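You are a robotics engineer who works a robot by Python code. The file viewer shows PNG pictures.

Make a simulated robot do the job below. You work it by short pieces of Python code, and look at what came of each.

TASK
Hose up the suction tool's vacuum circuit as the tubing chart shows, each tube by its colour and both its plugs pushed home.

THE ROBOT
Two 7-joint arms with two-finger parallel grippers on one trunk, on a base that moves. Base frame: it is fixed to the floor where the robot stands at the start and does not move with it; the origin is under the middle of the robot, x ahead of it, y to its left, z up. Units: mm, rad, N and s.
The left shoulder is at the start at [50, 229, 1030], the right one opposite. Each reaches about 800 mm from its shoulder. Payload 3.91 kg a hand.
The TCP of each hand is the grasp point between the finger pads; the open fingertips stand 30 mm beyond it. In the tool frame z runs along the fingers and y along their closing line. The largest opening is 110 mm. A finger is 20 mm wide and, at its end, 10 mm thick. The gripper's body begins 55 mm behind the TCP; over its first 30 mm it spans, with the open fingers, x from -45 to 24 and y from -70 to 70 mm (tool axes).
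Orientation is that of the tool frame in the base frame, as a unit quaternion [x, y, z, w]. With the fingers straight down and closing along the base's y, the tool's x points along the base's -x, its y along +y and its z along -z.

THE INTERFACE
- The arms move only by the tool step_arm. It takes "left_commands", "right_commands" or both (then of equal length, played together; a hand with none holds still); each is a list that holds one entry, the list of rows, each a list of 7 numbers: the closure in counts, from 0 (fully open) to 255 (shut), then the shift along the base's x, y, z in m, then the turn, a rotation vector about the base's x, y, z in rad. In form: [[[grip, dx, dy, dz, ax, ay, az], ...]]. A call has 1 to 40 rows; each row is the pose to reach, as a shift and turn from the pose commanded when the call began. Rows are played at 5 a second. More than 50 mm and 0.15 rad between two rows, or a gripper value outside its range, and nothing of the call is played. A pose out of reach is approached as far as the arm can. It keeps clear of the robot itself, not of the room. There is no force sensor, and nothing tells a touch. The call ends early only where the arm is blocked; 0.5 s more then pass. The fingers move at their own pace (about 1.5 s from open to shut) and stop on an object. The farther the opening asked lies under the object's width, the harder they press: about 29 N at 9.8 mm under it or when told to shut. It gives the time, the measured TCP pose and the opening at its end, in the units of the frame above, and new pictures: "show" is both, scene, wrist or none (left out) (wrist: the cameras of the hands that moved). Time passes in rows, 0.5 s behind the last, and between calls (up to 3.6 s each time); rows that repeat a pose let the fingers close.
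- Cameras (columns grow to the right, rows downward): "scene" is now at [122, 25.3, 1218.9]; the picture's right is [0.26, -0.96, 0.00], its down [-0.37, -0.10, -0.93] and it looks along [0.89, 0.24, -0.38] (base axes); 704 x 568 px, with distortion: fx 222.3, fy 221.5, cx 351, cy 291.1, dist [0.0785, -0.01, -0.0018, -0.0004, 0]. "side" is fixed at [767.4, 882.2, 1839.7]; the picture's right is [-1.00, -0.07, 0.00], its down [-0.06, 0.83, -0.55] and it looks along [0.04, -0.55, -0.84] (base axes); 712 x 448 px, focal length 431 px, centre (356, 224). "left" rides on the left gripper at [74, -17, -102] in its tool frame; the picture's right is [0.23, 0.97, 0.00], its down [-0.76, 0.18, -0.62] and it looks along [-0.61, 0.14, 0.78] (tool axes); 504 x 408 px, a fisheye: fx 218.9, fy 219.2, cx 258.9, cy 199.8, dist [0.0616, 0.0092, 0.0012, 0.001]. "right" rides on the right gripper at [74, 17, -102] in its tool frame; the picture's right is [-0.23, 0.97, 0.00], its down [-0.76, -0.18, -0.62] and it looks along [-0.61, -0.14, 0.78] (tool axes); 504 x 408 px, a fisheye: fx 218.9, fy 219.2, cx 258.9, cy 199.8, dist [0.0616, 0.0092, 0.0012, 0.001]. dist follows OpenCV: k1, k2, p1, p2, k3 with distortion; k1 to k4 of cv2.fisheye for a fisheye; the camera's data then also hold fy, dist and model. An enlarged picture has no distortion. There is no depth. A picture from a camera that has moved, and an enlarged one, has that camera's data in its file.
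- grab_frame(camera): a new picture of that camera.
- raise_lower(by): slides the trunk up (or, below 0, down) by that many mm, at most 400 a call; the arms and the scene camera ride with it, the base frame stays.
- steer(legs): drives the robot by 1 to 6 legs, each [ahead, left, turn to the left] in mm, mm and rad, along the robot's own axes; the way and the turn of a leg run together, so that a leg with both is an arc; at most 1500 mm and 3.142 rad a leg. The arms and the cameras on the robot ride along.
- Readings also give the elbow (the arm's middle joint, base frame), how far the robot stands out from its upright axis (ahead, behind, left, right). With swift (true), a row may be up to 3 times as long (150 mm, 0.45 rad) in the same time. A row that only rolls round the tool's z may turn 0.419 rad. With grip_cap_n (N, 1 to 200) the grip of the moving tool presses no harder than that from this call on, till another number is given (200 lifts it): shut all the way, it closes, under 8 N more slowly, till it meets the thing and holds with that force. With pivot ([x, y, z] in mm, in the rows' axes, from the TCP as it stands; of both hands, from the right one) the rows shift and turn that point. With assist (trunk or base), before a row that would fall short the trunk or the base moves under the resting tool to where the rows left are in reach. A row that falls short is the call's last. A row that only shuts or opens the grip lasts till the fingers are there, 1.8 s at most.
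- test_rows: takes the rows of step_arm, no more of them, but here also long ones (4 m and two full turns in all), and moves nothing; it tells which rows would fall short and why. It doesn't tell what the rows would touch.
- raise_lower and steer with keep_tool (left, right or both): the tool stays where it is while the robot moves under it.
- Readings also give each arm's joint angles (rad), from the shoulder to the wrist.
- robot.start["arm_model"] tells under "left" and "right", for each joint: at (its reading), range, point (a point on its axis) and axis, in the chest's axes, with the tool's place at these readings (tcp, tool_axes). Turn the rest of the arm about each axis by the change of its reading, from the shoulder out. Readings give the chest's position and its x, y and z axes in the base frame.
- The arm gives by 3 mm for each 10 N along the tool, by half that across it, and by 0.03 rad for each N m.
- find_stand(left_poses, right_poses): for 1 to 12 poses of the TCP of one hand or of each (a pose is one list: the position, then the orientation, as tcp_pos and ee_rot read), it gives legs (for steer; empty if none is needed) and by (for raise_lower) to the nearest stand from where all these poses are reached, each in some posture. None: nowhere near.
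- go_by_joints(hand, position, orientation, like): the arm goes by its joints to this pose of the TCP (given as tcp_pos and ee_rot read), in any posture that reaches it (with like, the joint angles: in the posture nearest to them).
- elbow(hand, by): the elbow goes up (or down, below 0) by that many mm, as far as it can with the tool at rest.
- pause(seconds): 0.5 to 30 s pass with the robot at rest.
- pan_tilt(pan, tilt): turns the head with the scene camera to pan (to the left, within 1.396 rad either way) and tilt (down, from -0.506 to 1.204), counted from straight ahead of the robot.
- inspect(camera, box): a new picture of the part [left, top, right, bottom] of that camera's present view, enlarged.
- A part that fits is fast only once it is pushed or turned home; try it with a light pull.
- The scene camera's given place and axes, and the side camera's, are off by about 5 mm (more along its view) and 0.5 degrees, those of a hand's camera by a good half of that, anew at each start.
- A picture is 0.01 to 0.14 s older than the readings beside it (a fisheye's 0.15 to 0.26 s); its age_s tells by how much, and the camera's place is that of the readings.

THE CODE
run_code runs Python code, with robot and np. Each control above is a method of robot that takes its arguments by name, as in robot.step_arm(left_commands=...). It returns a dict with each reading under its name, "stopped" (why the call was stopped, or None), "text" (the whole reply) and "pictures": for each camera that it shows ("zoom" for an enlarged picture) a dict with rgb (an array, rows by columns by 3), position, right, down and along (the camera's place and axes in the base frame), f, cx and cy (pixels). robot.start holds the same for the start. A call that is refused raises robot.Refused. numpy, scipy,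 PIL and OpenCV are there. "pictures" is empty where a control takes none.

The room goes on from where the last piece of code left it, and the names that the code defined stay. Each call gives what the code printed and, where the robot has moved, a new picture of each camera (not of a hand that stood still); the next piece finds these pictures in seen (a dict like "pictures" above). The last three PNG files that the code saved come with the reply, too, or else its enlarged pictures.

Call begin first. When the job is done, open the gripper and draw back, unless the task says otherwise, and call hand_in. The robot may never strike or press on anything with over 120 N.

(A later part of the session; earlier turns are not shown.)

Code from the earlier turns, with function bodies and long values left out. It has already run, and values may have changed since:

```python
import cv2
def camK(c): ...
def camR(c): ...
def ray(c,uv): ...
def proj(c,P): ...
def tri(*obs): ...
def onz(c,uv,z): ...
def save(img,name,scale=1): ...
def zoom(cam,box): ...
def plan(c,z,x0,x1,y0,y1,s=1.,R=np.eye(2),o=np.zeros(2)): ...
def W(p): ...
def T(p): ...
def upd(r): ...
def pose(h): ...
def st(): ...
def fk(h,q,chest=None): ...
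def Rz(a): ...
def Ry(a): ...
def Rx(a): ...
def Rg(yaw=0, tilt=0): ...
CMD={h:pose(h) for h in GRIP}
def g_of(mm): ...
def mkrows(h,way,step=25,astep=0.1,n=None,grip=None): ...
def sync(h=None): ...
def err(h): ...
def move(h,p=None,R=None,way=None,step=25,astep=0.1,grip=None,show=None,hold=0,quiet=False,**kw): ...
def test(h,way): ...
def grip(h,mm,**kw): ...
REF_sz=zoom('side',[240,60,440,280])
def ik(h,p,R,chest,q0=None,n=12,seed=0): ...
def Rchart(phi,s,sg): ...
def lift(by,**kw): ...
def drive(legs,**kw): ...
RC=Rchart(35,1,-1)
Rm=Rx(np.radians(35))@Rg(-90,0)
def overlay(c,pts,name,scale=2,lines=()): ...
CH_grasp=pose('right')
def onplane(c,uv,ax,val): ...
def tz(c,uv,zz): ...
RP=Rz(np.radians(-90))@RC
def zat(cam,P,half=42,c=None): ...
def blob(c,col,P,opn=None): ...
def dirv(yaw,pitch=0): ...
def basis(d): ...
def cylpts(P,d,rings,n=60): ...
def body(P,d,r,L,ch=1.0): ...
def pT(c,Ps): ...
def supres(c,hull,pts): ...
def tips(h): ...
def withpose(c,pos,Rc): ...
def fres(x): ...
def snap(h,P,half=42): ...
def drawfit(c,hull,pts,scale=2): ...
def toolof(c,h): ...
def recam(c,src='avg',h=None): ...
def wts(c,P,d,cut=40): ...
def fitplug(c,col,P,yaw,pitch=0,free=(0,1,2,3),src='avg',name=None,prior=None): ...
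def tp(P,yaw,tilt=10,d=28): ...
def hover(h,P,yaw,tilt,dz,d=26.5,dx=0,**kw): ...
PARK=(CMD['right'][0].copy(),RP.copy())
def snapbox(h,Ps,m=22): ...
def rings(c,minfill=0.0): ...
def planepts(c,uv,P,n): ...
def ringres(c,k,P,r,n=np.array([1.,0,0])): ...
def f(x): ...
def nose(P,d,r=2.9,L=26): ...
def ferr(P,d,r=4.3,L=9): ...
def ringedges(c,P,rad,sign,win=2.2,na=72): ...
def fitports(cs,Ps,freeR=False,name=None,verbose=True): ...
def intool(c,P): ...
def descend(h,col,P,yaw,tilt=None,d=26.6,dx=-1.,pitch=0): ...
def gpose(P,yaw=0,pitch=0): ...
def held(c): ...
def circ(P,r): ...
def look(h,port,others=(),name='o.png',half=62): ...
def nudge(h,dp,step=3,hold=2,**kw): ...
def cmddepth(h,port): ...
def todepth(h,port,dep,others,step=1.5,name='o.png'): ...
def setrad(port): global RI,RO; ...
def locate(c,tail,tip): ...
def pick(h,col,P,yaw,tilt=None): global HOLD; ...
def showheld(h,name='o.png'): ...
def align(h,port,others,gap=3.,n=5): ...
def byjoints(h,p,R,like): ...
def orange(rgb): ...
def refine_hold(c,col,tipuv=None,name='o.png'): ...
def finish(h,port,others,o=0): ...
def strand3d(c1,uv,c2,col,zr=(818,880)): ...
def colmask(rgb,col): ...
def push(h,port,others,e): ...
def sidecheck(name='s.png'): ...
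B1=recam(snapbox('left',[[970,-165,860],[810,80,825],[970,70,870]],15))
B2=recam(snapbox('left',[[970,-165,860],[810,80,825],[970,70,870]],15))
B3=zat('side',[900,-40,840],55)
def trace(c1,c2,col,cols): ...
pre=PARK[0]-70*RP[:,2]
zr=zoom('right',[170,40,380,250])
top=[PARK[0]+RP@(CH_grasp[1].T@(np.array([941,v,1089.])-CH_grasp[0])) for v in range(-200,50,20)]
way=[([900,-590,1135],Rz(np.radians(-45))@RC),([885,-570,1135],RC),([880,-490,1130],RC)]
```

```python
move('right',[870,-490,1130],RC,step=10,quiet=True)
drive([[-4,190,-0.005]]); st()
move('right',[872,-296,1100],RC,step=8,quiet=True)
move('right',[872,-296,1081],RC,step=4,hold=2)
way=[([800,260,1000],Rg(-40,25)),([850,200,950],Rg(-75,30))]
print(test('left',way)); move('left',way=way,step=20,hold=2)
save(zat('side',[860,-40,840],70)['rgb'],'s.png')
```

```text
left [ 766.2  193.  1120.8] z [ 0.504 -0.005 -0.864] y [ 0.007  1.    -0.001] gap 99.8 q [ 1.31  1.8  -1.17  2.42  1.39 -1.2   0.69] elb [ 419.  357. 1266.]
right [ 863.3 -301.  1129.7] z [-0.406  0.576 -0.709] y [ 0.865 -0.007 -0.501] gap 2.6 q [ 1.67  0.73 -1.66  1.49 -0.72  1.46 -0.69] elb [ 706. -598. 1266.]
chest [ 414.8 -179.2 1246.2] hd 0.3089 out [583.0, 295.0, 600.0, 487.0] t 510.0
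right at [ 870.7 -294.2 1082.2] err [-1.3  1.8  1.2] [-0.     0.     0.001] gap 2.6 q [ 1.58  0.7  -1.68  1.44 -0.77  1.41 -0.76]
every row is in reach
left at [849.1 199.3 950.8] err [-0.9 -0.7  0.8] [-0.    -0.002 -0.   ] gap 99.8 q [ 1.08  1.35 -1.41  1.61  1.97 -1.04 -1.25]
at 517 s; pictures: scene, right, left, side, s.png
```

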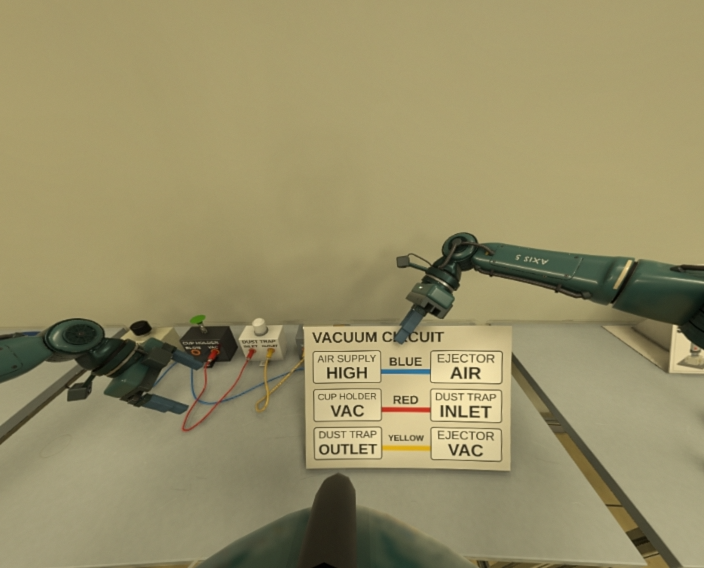

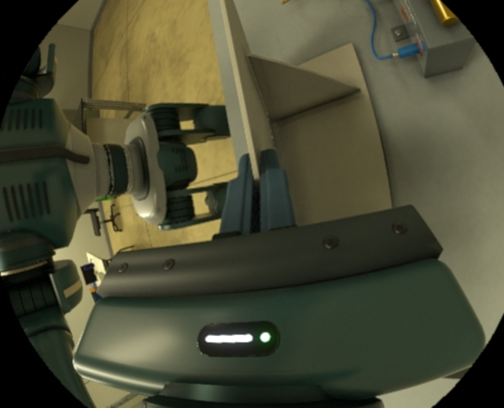

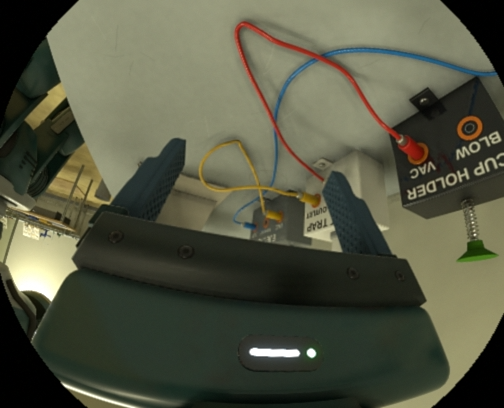

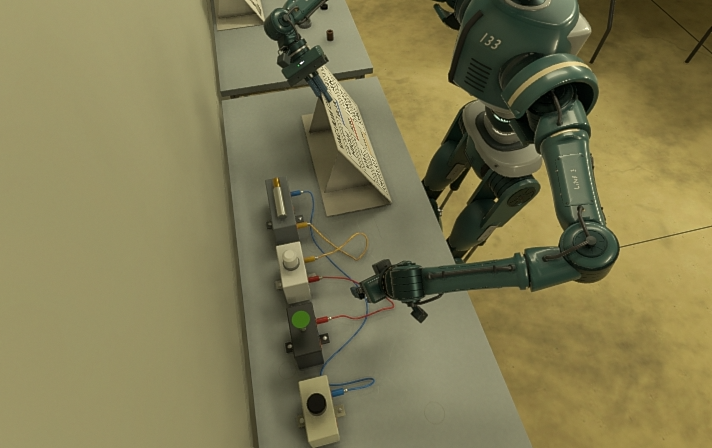

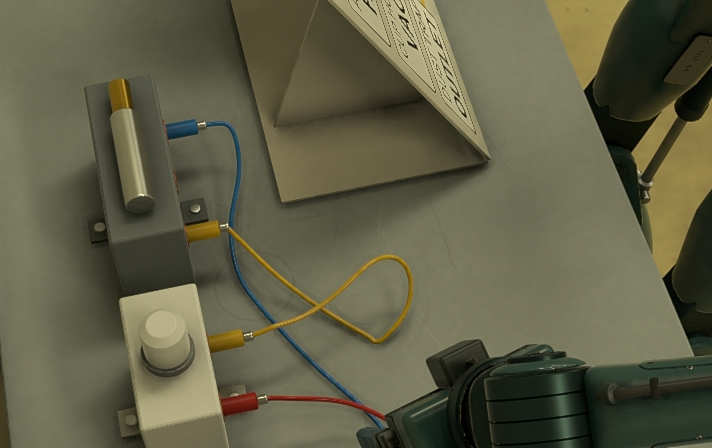

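```python
move('right',[880,-190,1080],RC,step=7,hold=2)
zq=zat('side',[860,-10,840],60); save(zq['rgb'],'s.png',1.5)
c=snap('left',[920,15,828],55); save(c['rgb'][::-1,::-1],'a.png',1.6)
```

```text
right at [ 881.  -187.7 1080.4] err [1.  2.3 0.4] [-0.     0.     0.001] gap 2.6 q [ 1.55  0.42 -1.66  1.32 -0.79  1.31 -0.66]
at 521 s; pictures: scene, right, side, s.png, a.png
```

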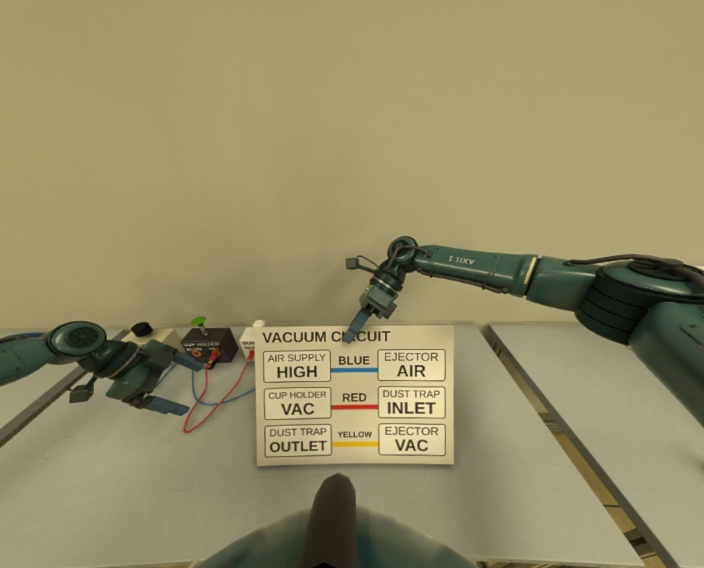

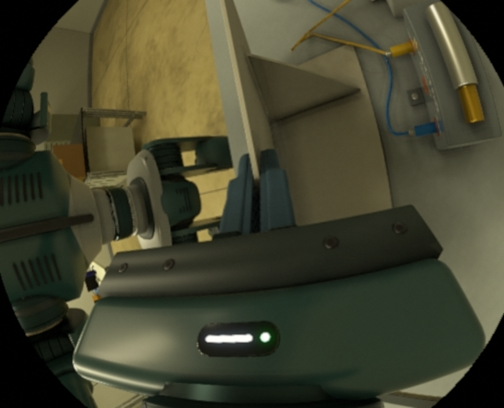

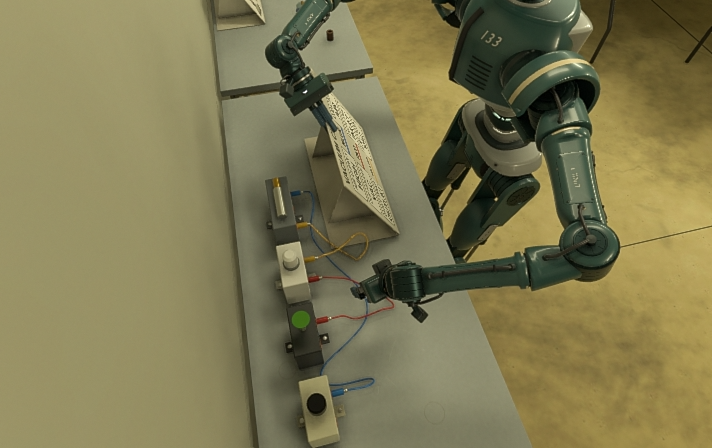

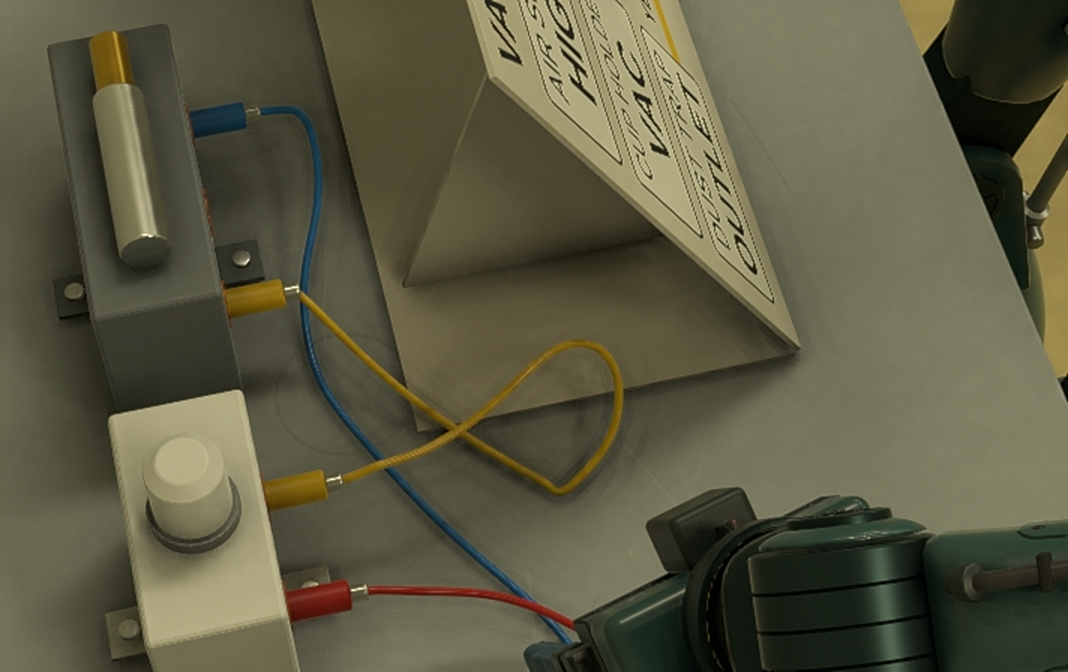

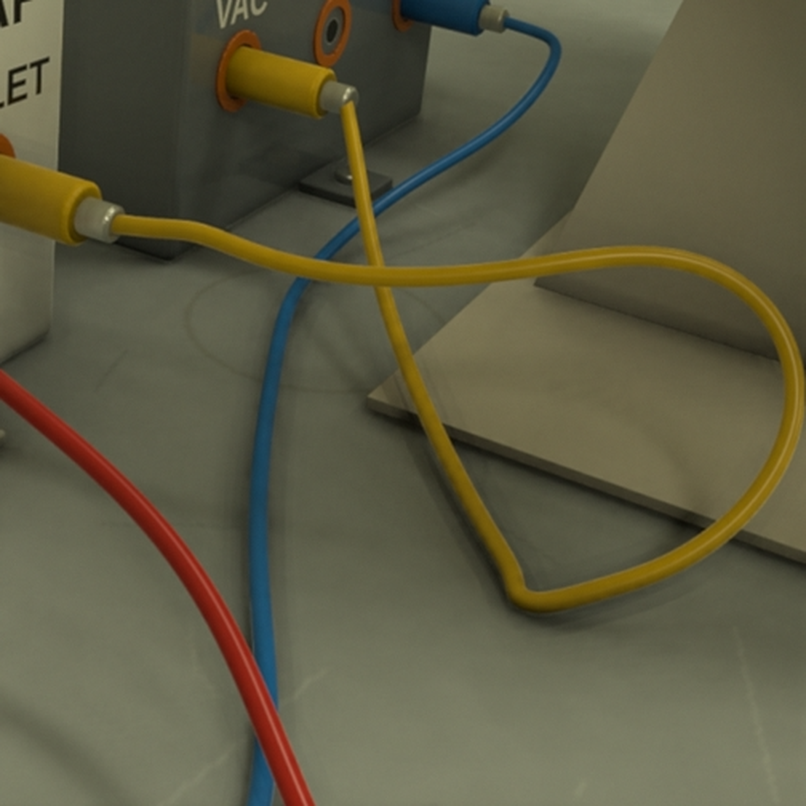

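```python
move('right',[892,-189,1078],RC,step=3,hold=1)
move('right',[907,-188,1077.5],RC,step=3,hold=2)
zq=zat('side',[860,-10,840],60); save(zq['rgb'],'s.png',1.5)
c=snap('left',[935,20,828],36); save(c['rgb'][::-1,::-1],'a.png',1.6)
print(pose('right')[0]-CH_grasp[0])
```

```text
right at [ 890.1 -188.4 1078.8] err [-1.9  0.6  0.8] [ 0.001  0.002 -0.001] gap 2.6 q [ 1.54  0.4  -1.65  1.25 -0.78  1.34 -0.69]
right at [ 906.5 -186.8 1078.6] err [-0.5  1.2  1.1] [0.002 0.001 0.002] gap 2.6 q [ 1.54  0.35 -1.64  1.15 -0.78  1.38 -0.72]
[-28.415 -20.991  -0.1  ]
at 524 s; pictures: scene, right, side, s.png, a.png
```

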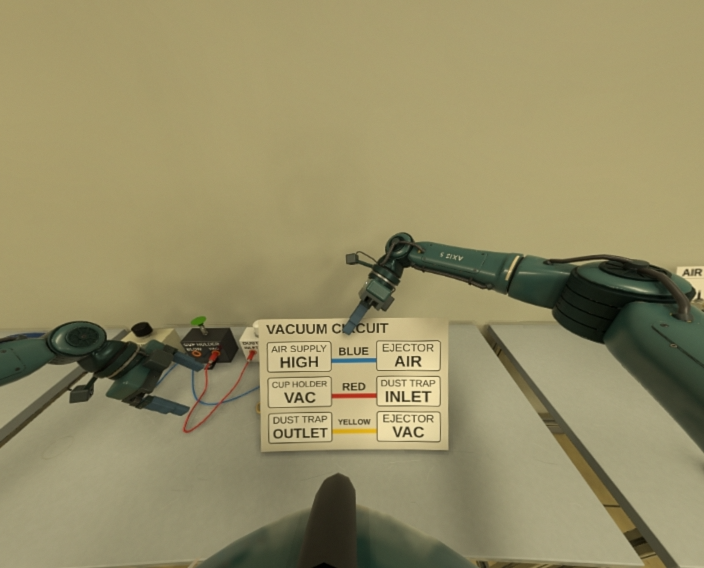

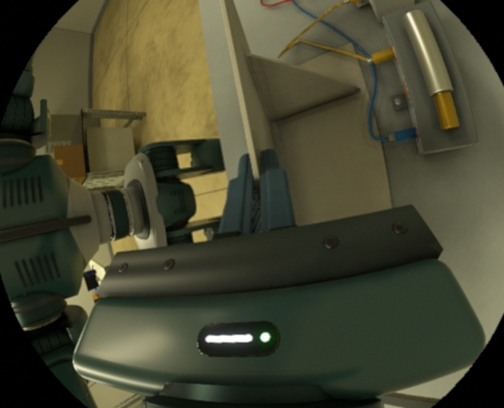

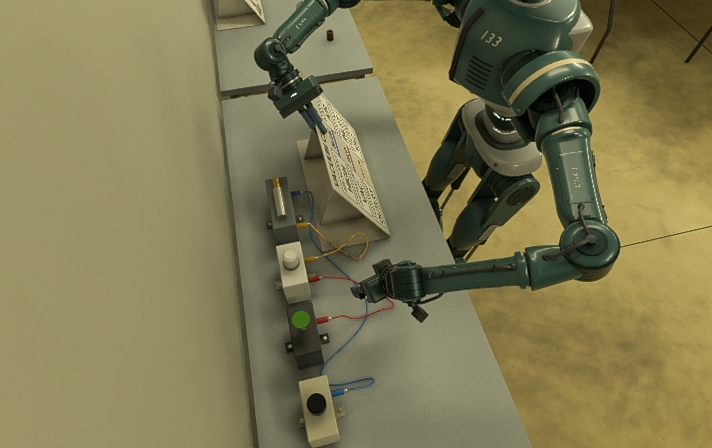

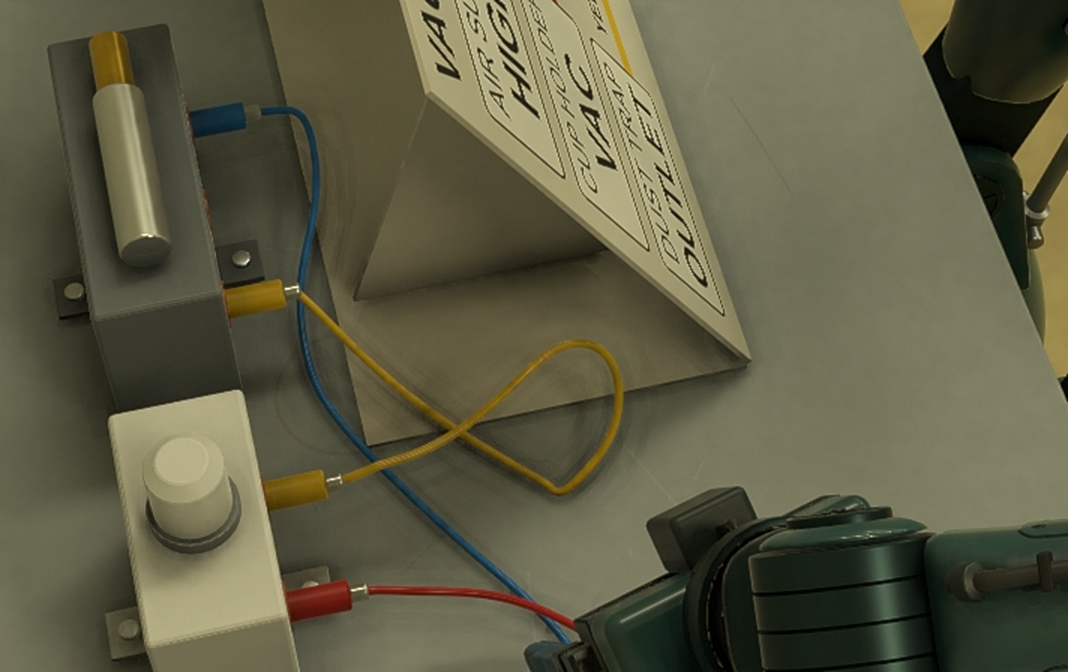

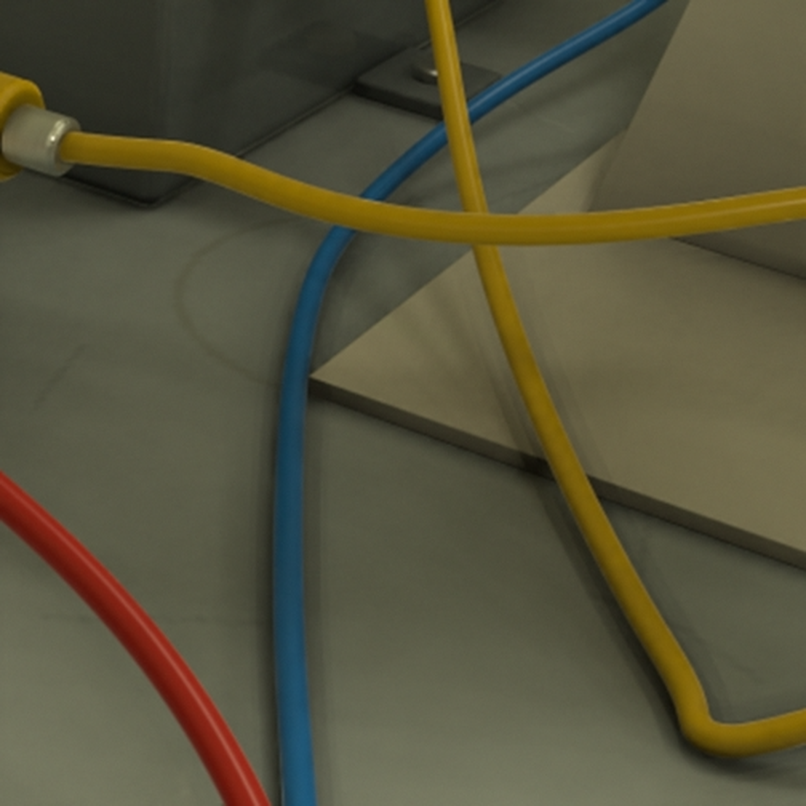

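```python
move('right',[906.5,-188,1076.3],RC,step=2,hold=1,quiet=True)
grip('right',6,quiet=True); grip('right',14,quiet=True); grip('right',50,quiet=True)
p=CMD['right'][0]; move('right',p-85*RC[:,2],step=12)
way=[([860,-280,1200],Rm),([760,-380,1210],Rm)]
print(test('right',way)); move('right',way=way,grip=0)
move('left',way=[([820,230,1030],Rg(-40,25)),([740,260,1130],Rg(0,30))],grip=0)
zf=zoom('side',[250,160,400,290]); save(zf['rgb'],'a.png',1.5)
zt=zoom('side',[240,60,440,280]); save(np.hstack([REF_sz['rgb'][:,150:480],zt['rgb'][:,150:480]]),'b.png',1.8)
sidecheck(); st()
```

```text
right at [ 940.5 -235.2 1137.3] err [-0.8  1.6  0.7] [ 0.001  0.002 -0.001] gap 49.9 q [ 1.62  0.36 -1.6   0.98 -0.74  1.59 -0.78]
every row is in reach
right at [ 758.7 -377.7 1211.3] err [-1.3  2.3  1.3] [-0.001 -0.004 -0.005] gap 109.7 q [ 1.86  1.29 -1.48  2.15 -0.92  1.34 -0.67]
left at [ 739.2  260.3 1130.4] err [-0.8  0.3  0.4] [-0.002 -0.     0.006] gap 109.6 q [ 1.28  2.03 -1.2   2.33  1.55 -1.06  0.38]
AIR sleeve rear u 976.6
EVAC sleeve rear u 976.4
OUTLET sleeve rear u 976.8
INLET sleeve rear u 976.8
CVAC sleeve rear u 977.2
HIGH sleeve rear u 977.4
left [ 739.2  260.3 1130.4] z [ 0.5    0.001 -0.866] y [-0.006  1.    -0.002] gap 109.6 q [ 1.28  2.03 -1.2   2.33  1.55 -1.06  0.38] elb [ 351.  335. 1296.]
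right [ 758.7 -377.4 1211.2] z [ 0.004  0.574 -0.819] y [ 1.    -0.007 -0.   ] gap 109.7 q [ 1.86  1.29 -1.48  2.15 -0.92  1.35 -0.66] elb [ 562. -699. 1284.]
chest [ 414.7 -178.1 1252.8] hd 0.309 out [415.0, 295.0, 577.0, 585.0] t 535.0
at 535 s; pictures: scene, right, left, side, a.png, b.png, s.png
```

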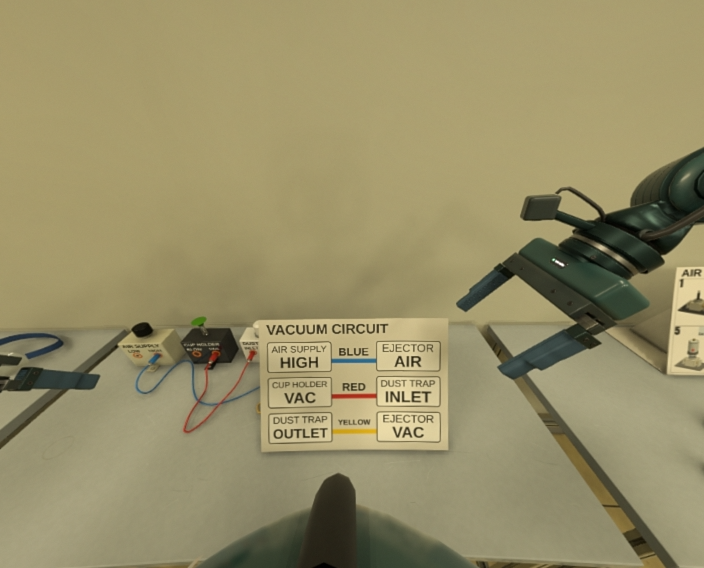

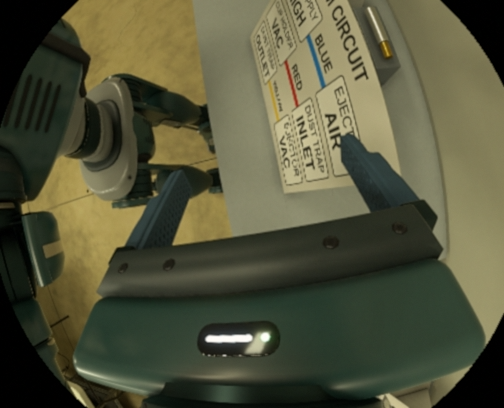

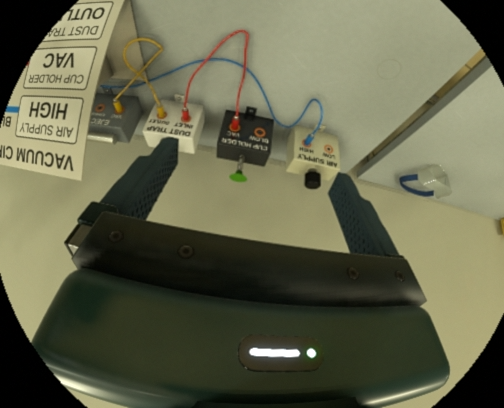

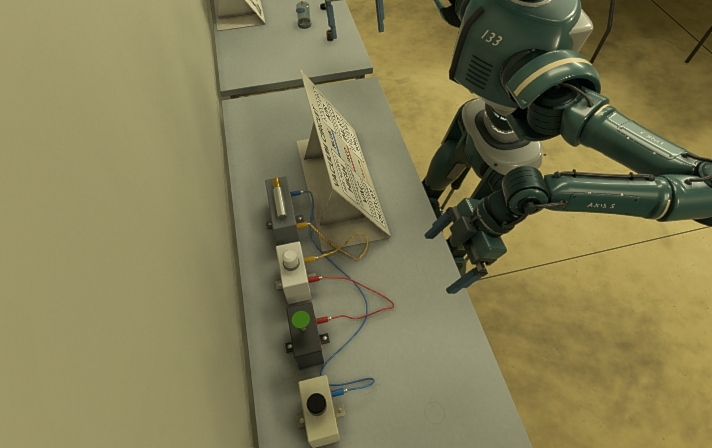

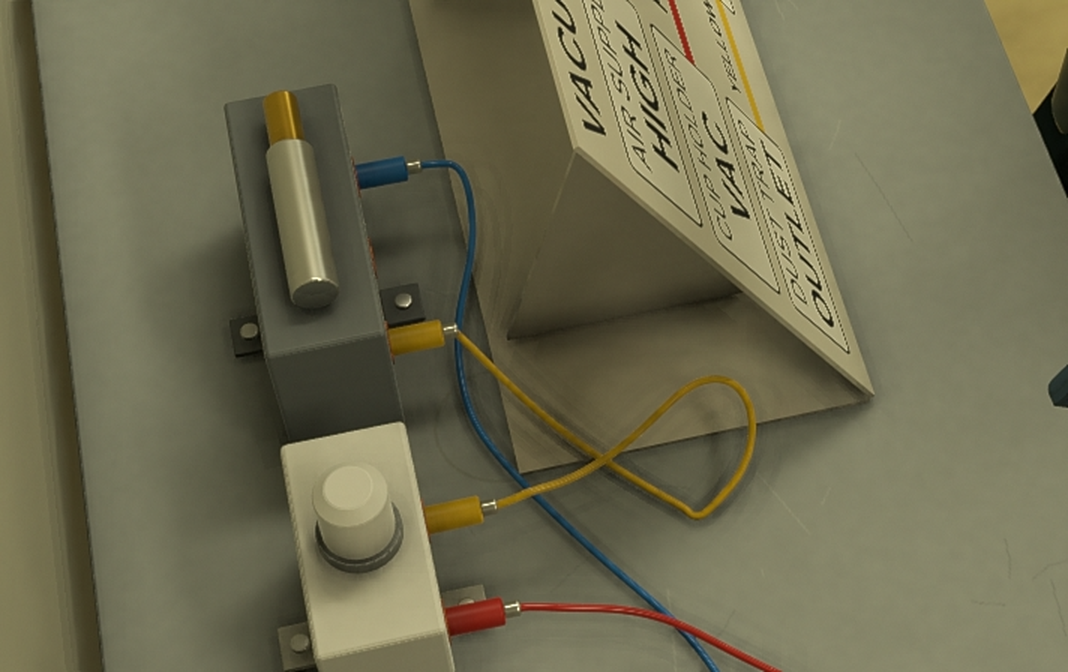

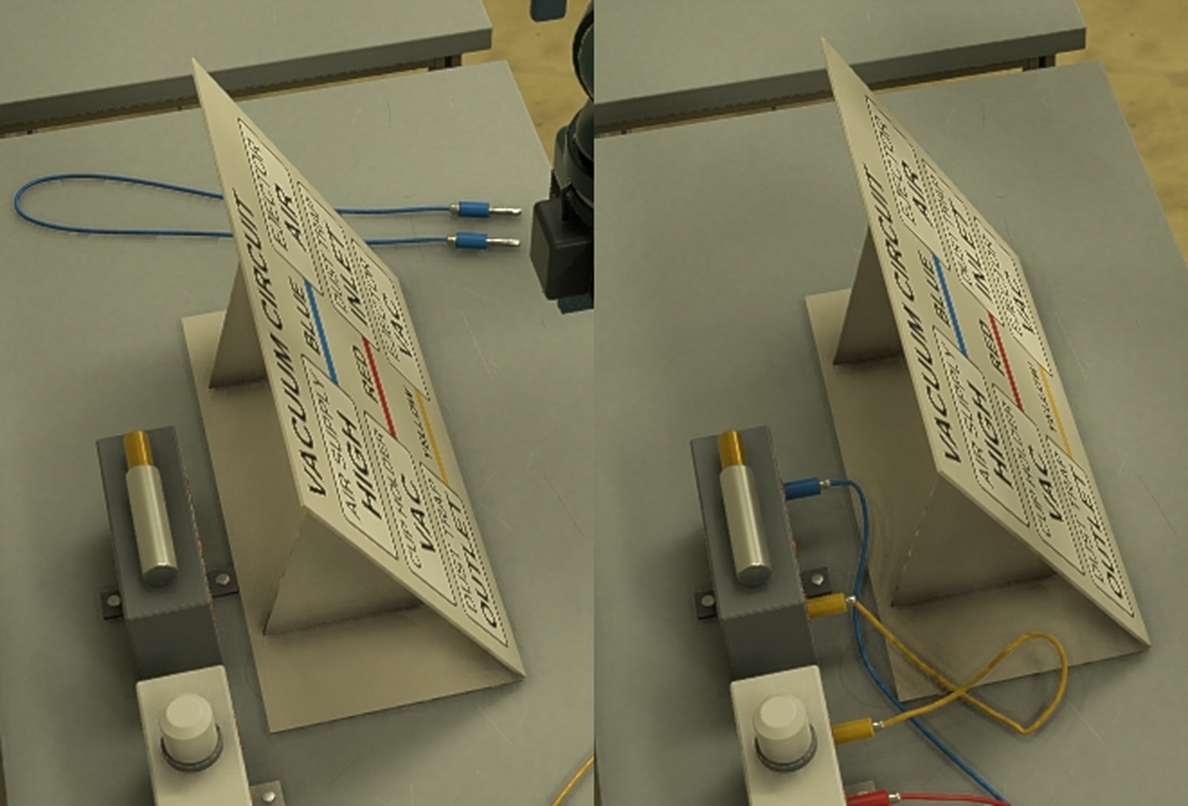

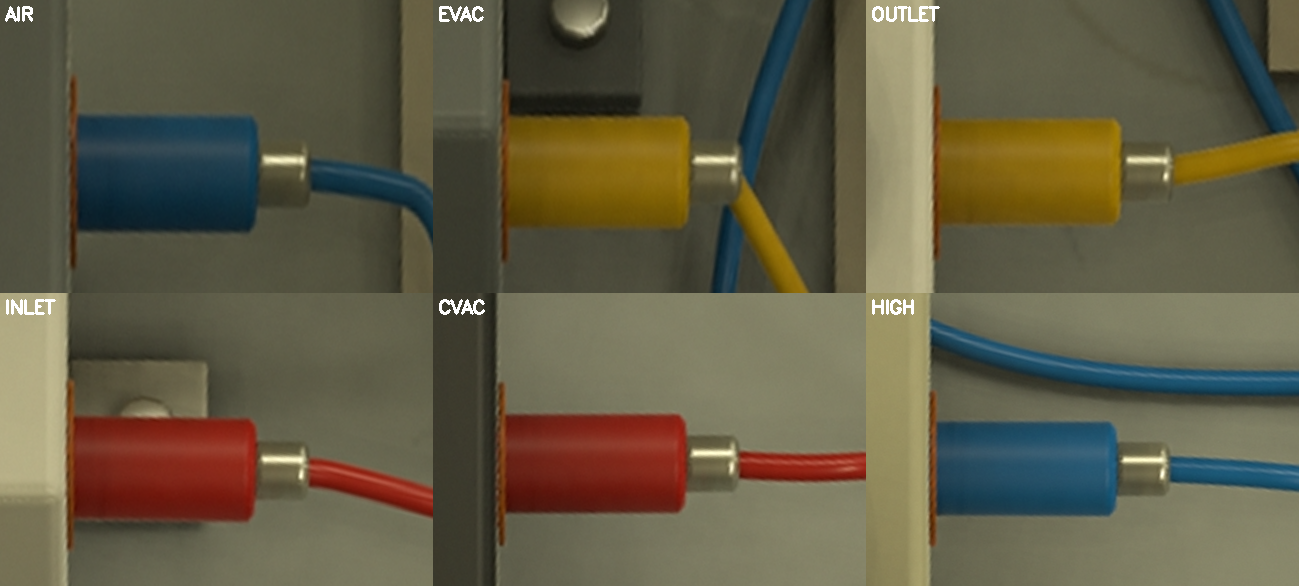

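```python
for nm,a,b,zz in [('back L',(271,731),(900,701),830),('front L',(525,678),(1151,647),830),('back R',(182,318),(806,296),830),('top L',(303,504),(940,471),1092),('top R',(193,58),(822,37),1092)]:
    A=tz(REF_sz,(a[0]/1.8+150,a[1]/1.8),zz); B=tz(zt,(b[0]/1.8-330+150,b[1]/1.8),zz); print(nm,B-A,np.linalg.norm(B-A).round(1))
drive([[-150,0,0]]); upd(robot.pause(seconds=5))
sidecheck()
z=zoom('side',[200,0,480,448]); save(z['rgb'],'a.png',1.6)
```

```text
back L [-29.6 -18.4   0. ] 34.9
front L [-30.6 -20.2   0. ] 36.7
back R [-29.6 -19.6   0. ] 35.5
top L [-29.8 -17.9   0. ] 34.8
top R [-28.9 -17.5   0. ] 33.8
AIR sleeve rear u 976.6
EVAC sleeve rear u 976.4
OUTLET sleeve rear u 976.8
INLET sleeve rear u 976.8
CVAC sleeve rear u 977.2
HIGH sleeve rear u 977.4
at 542 s; pictures: scene, right, left, side, s.png, a.png
```

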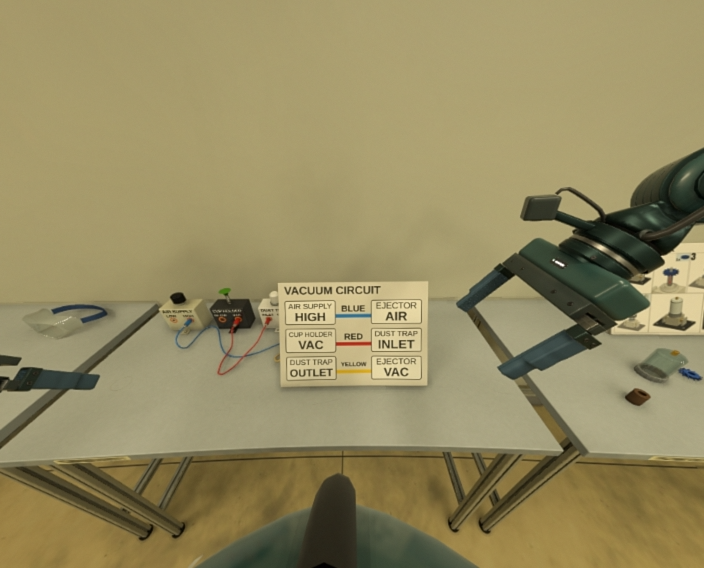

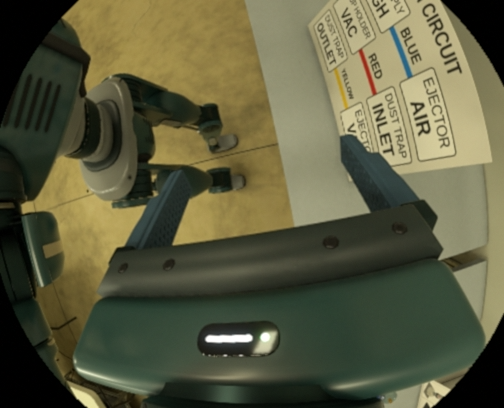

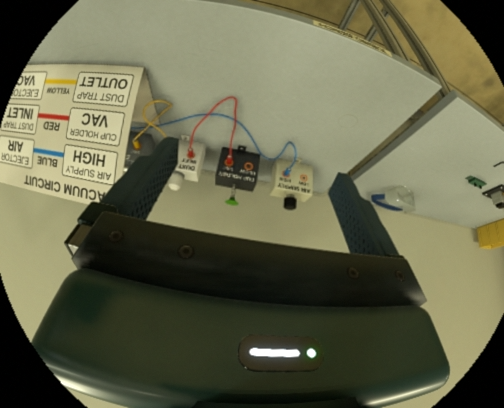

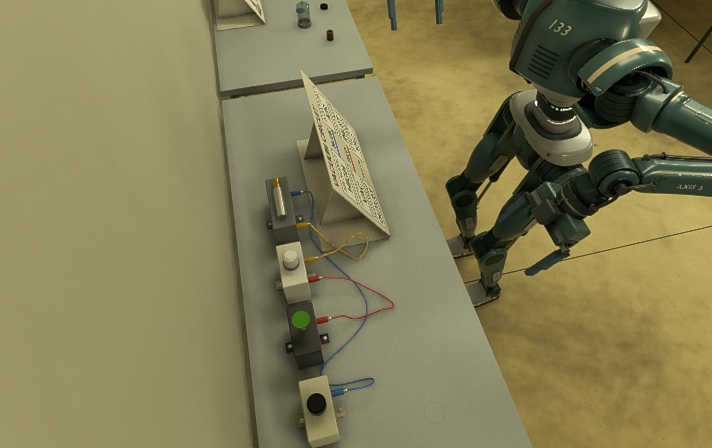

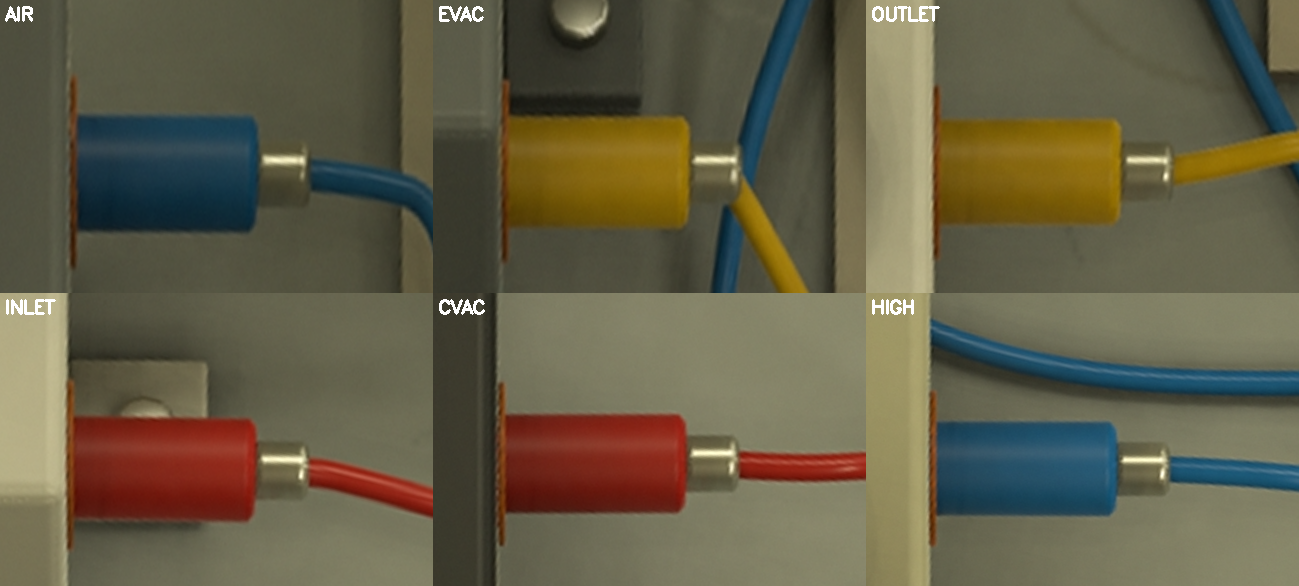

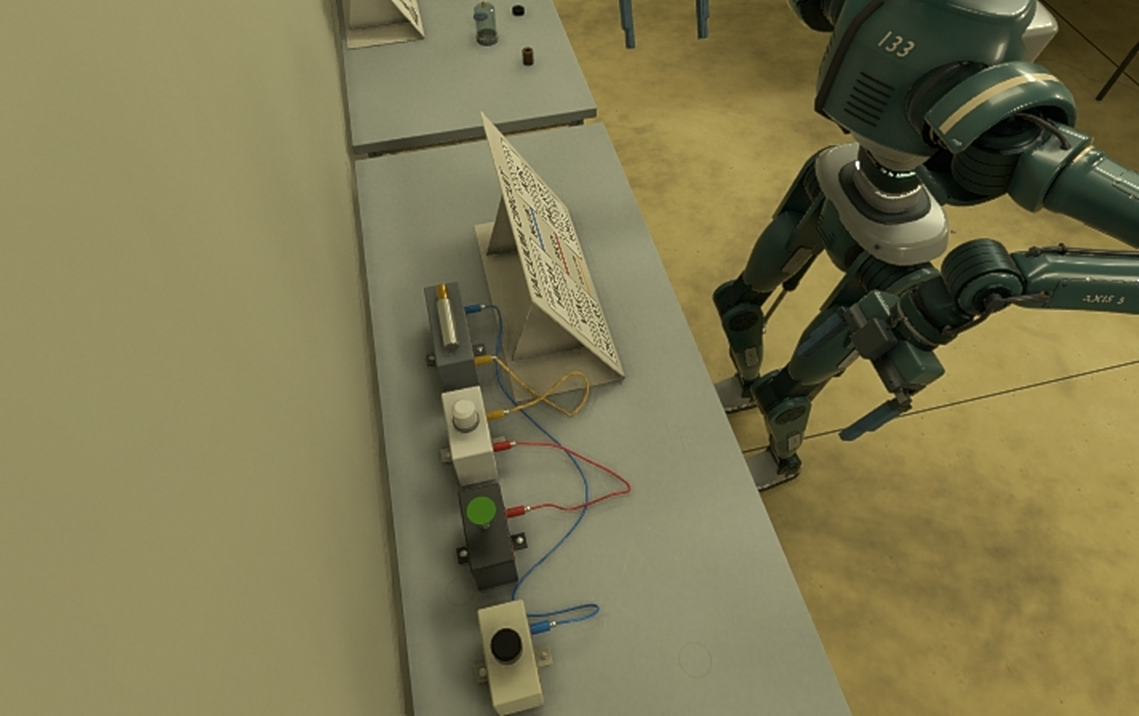

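Request:
hand_in()

```text
Handed in.
```

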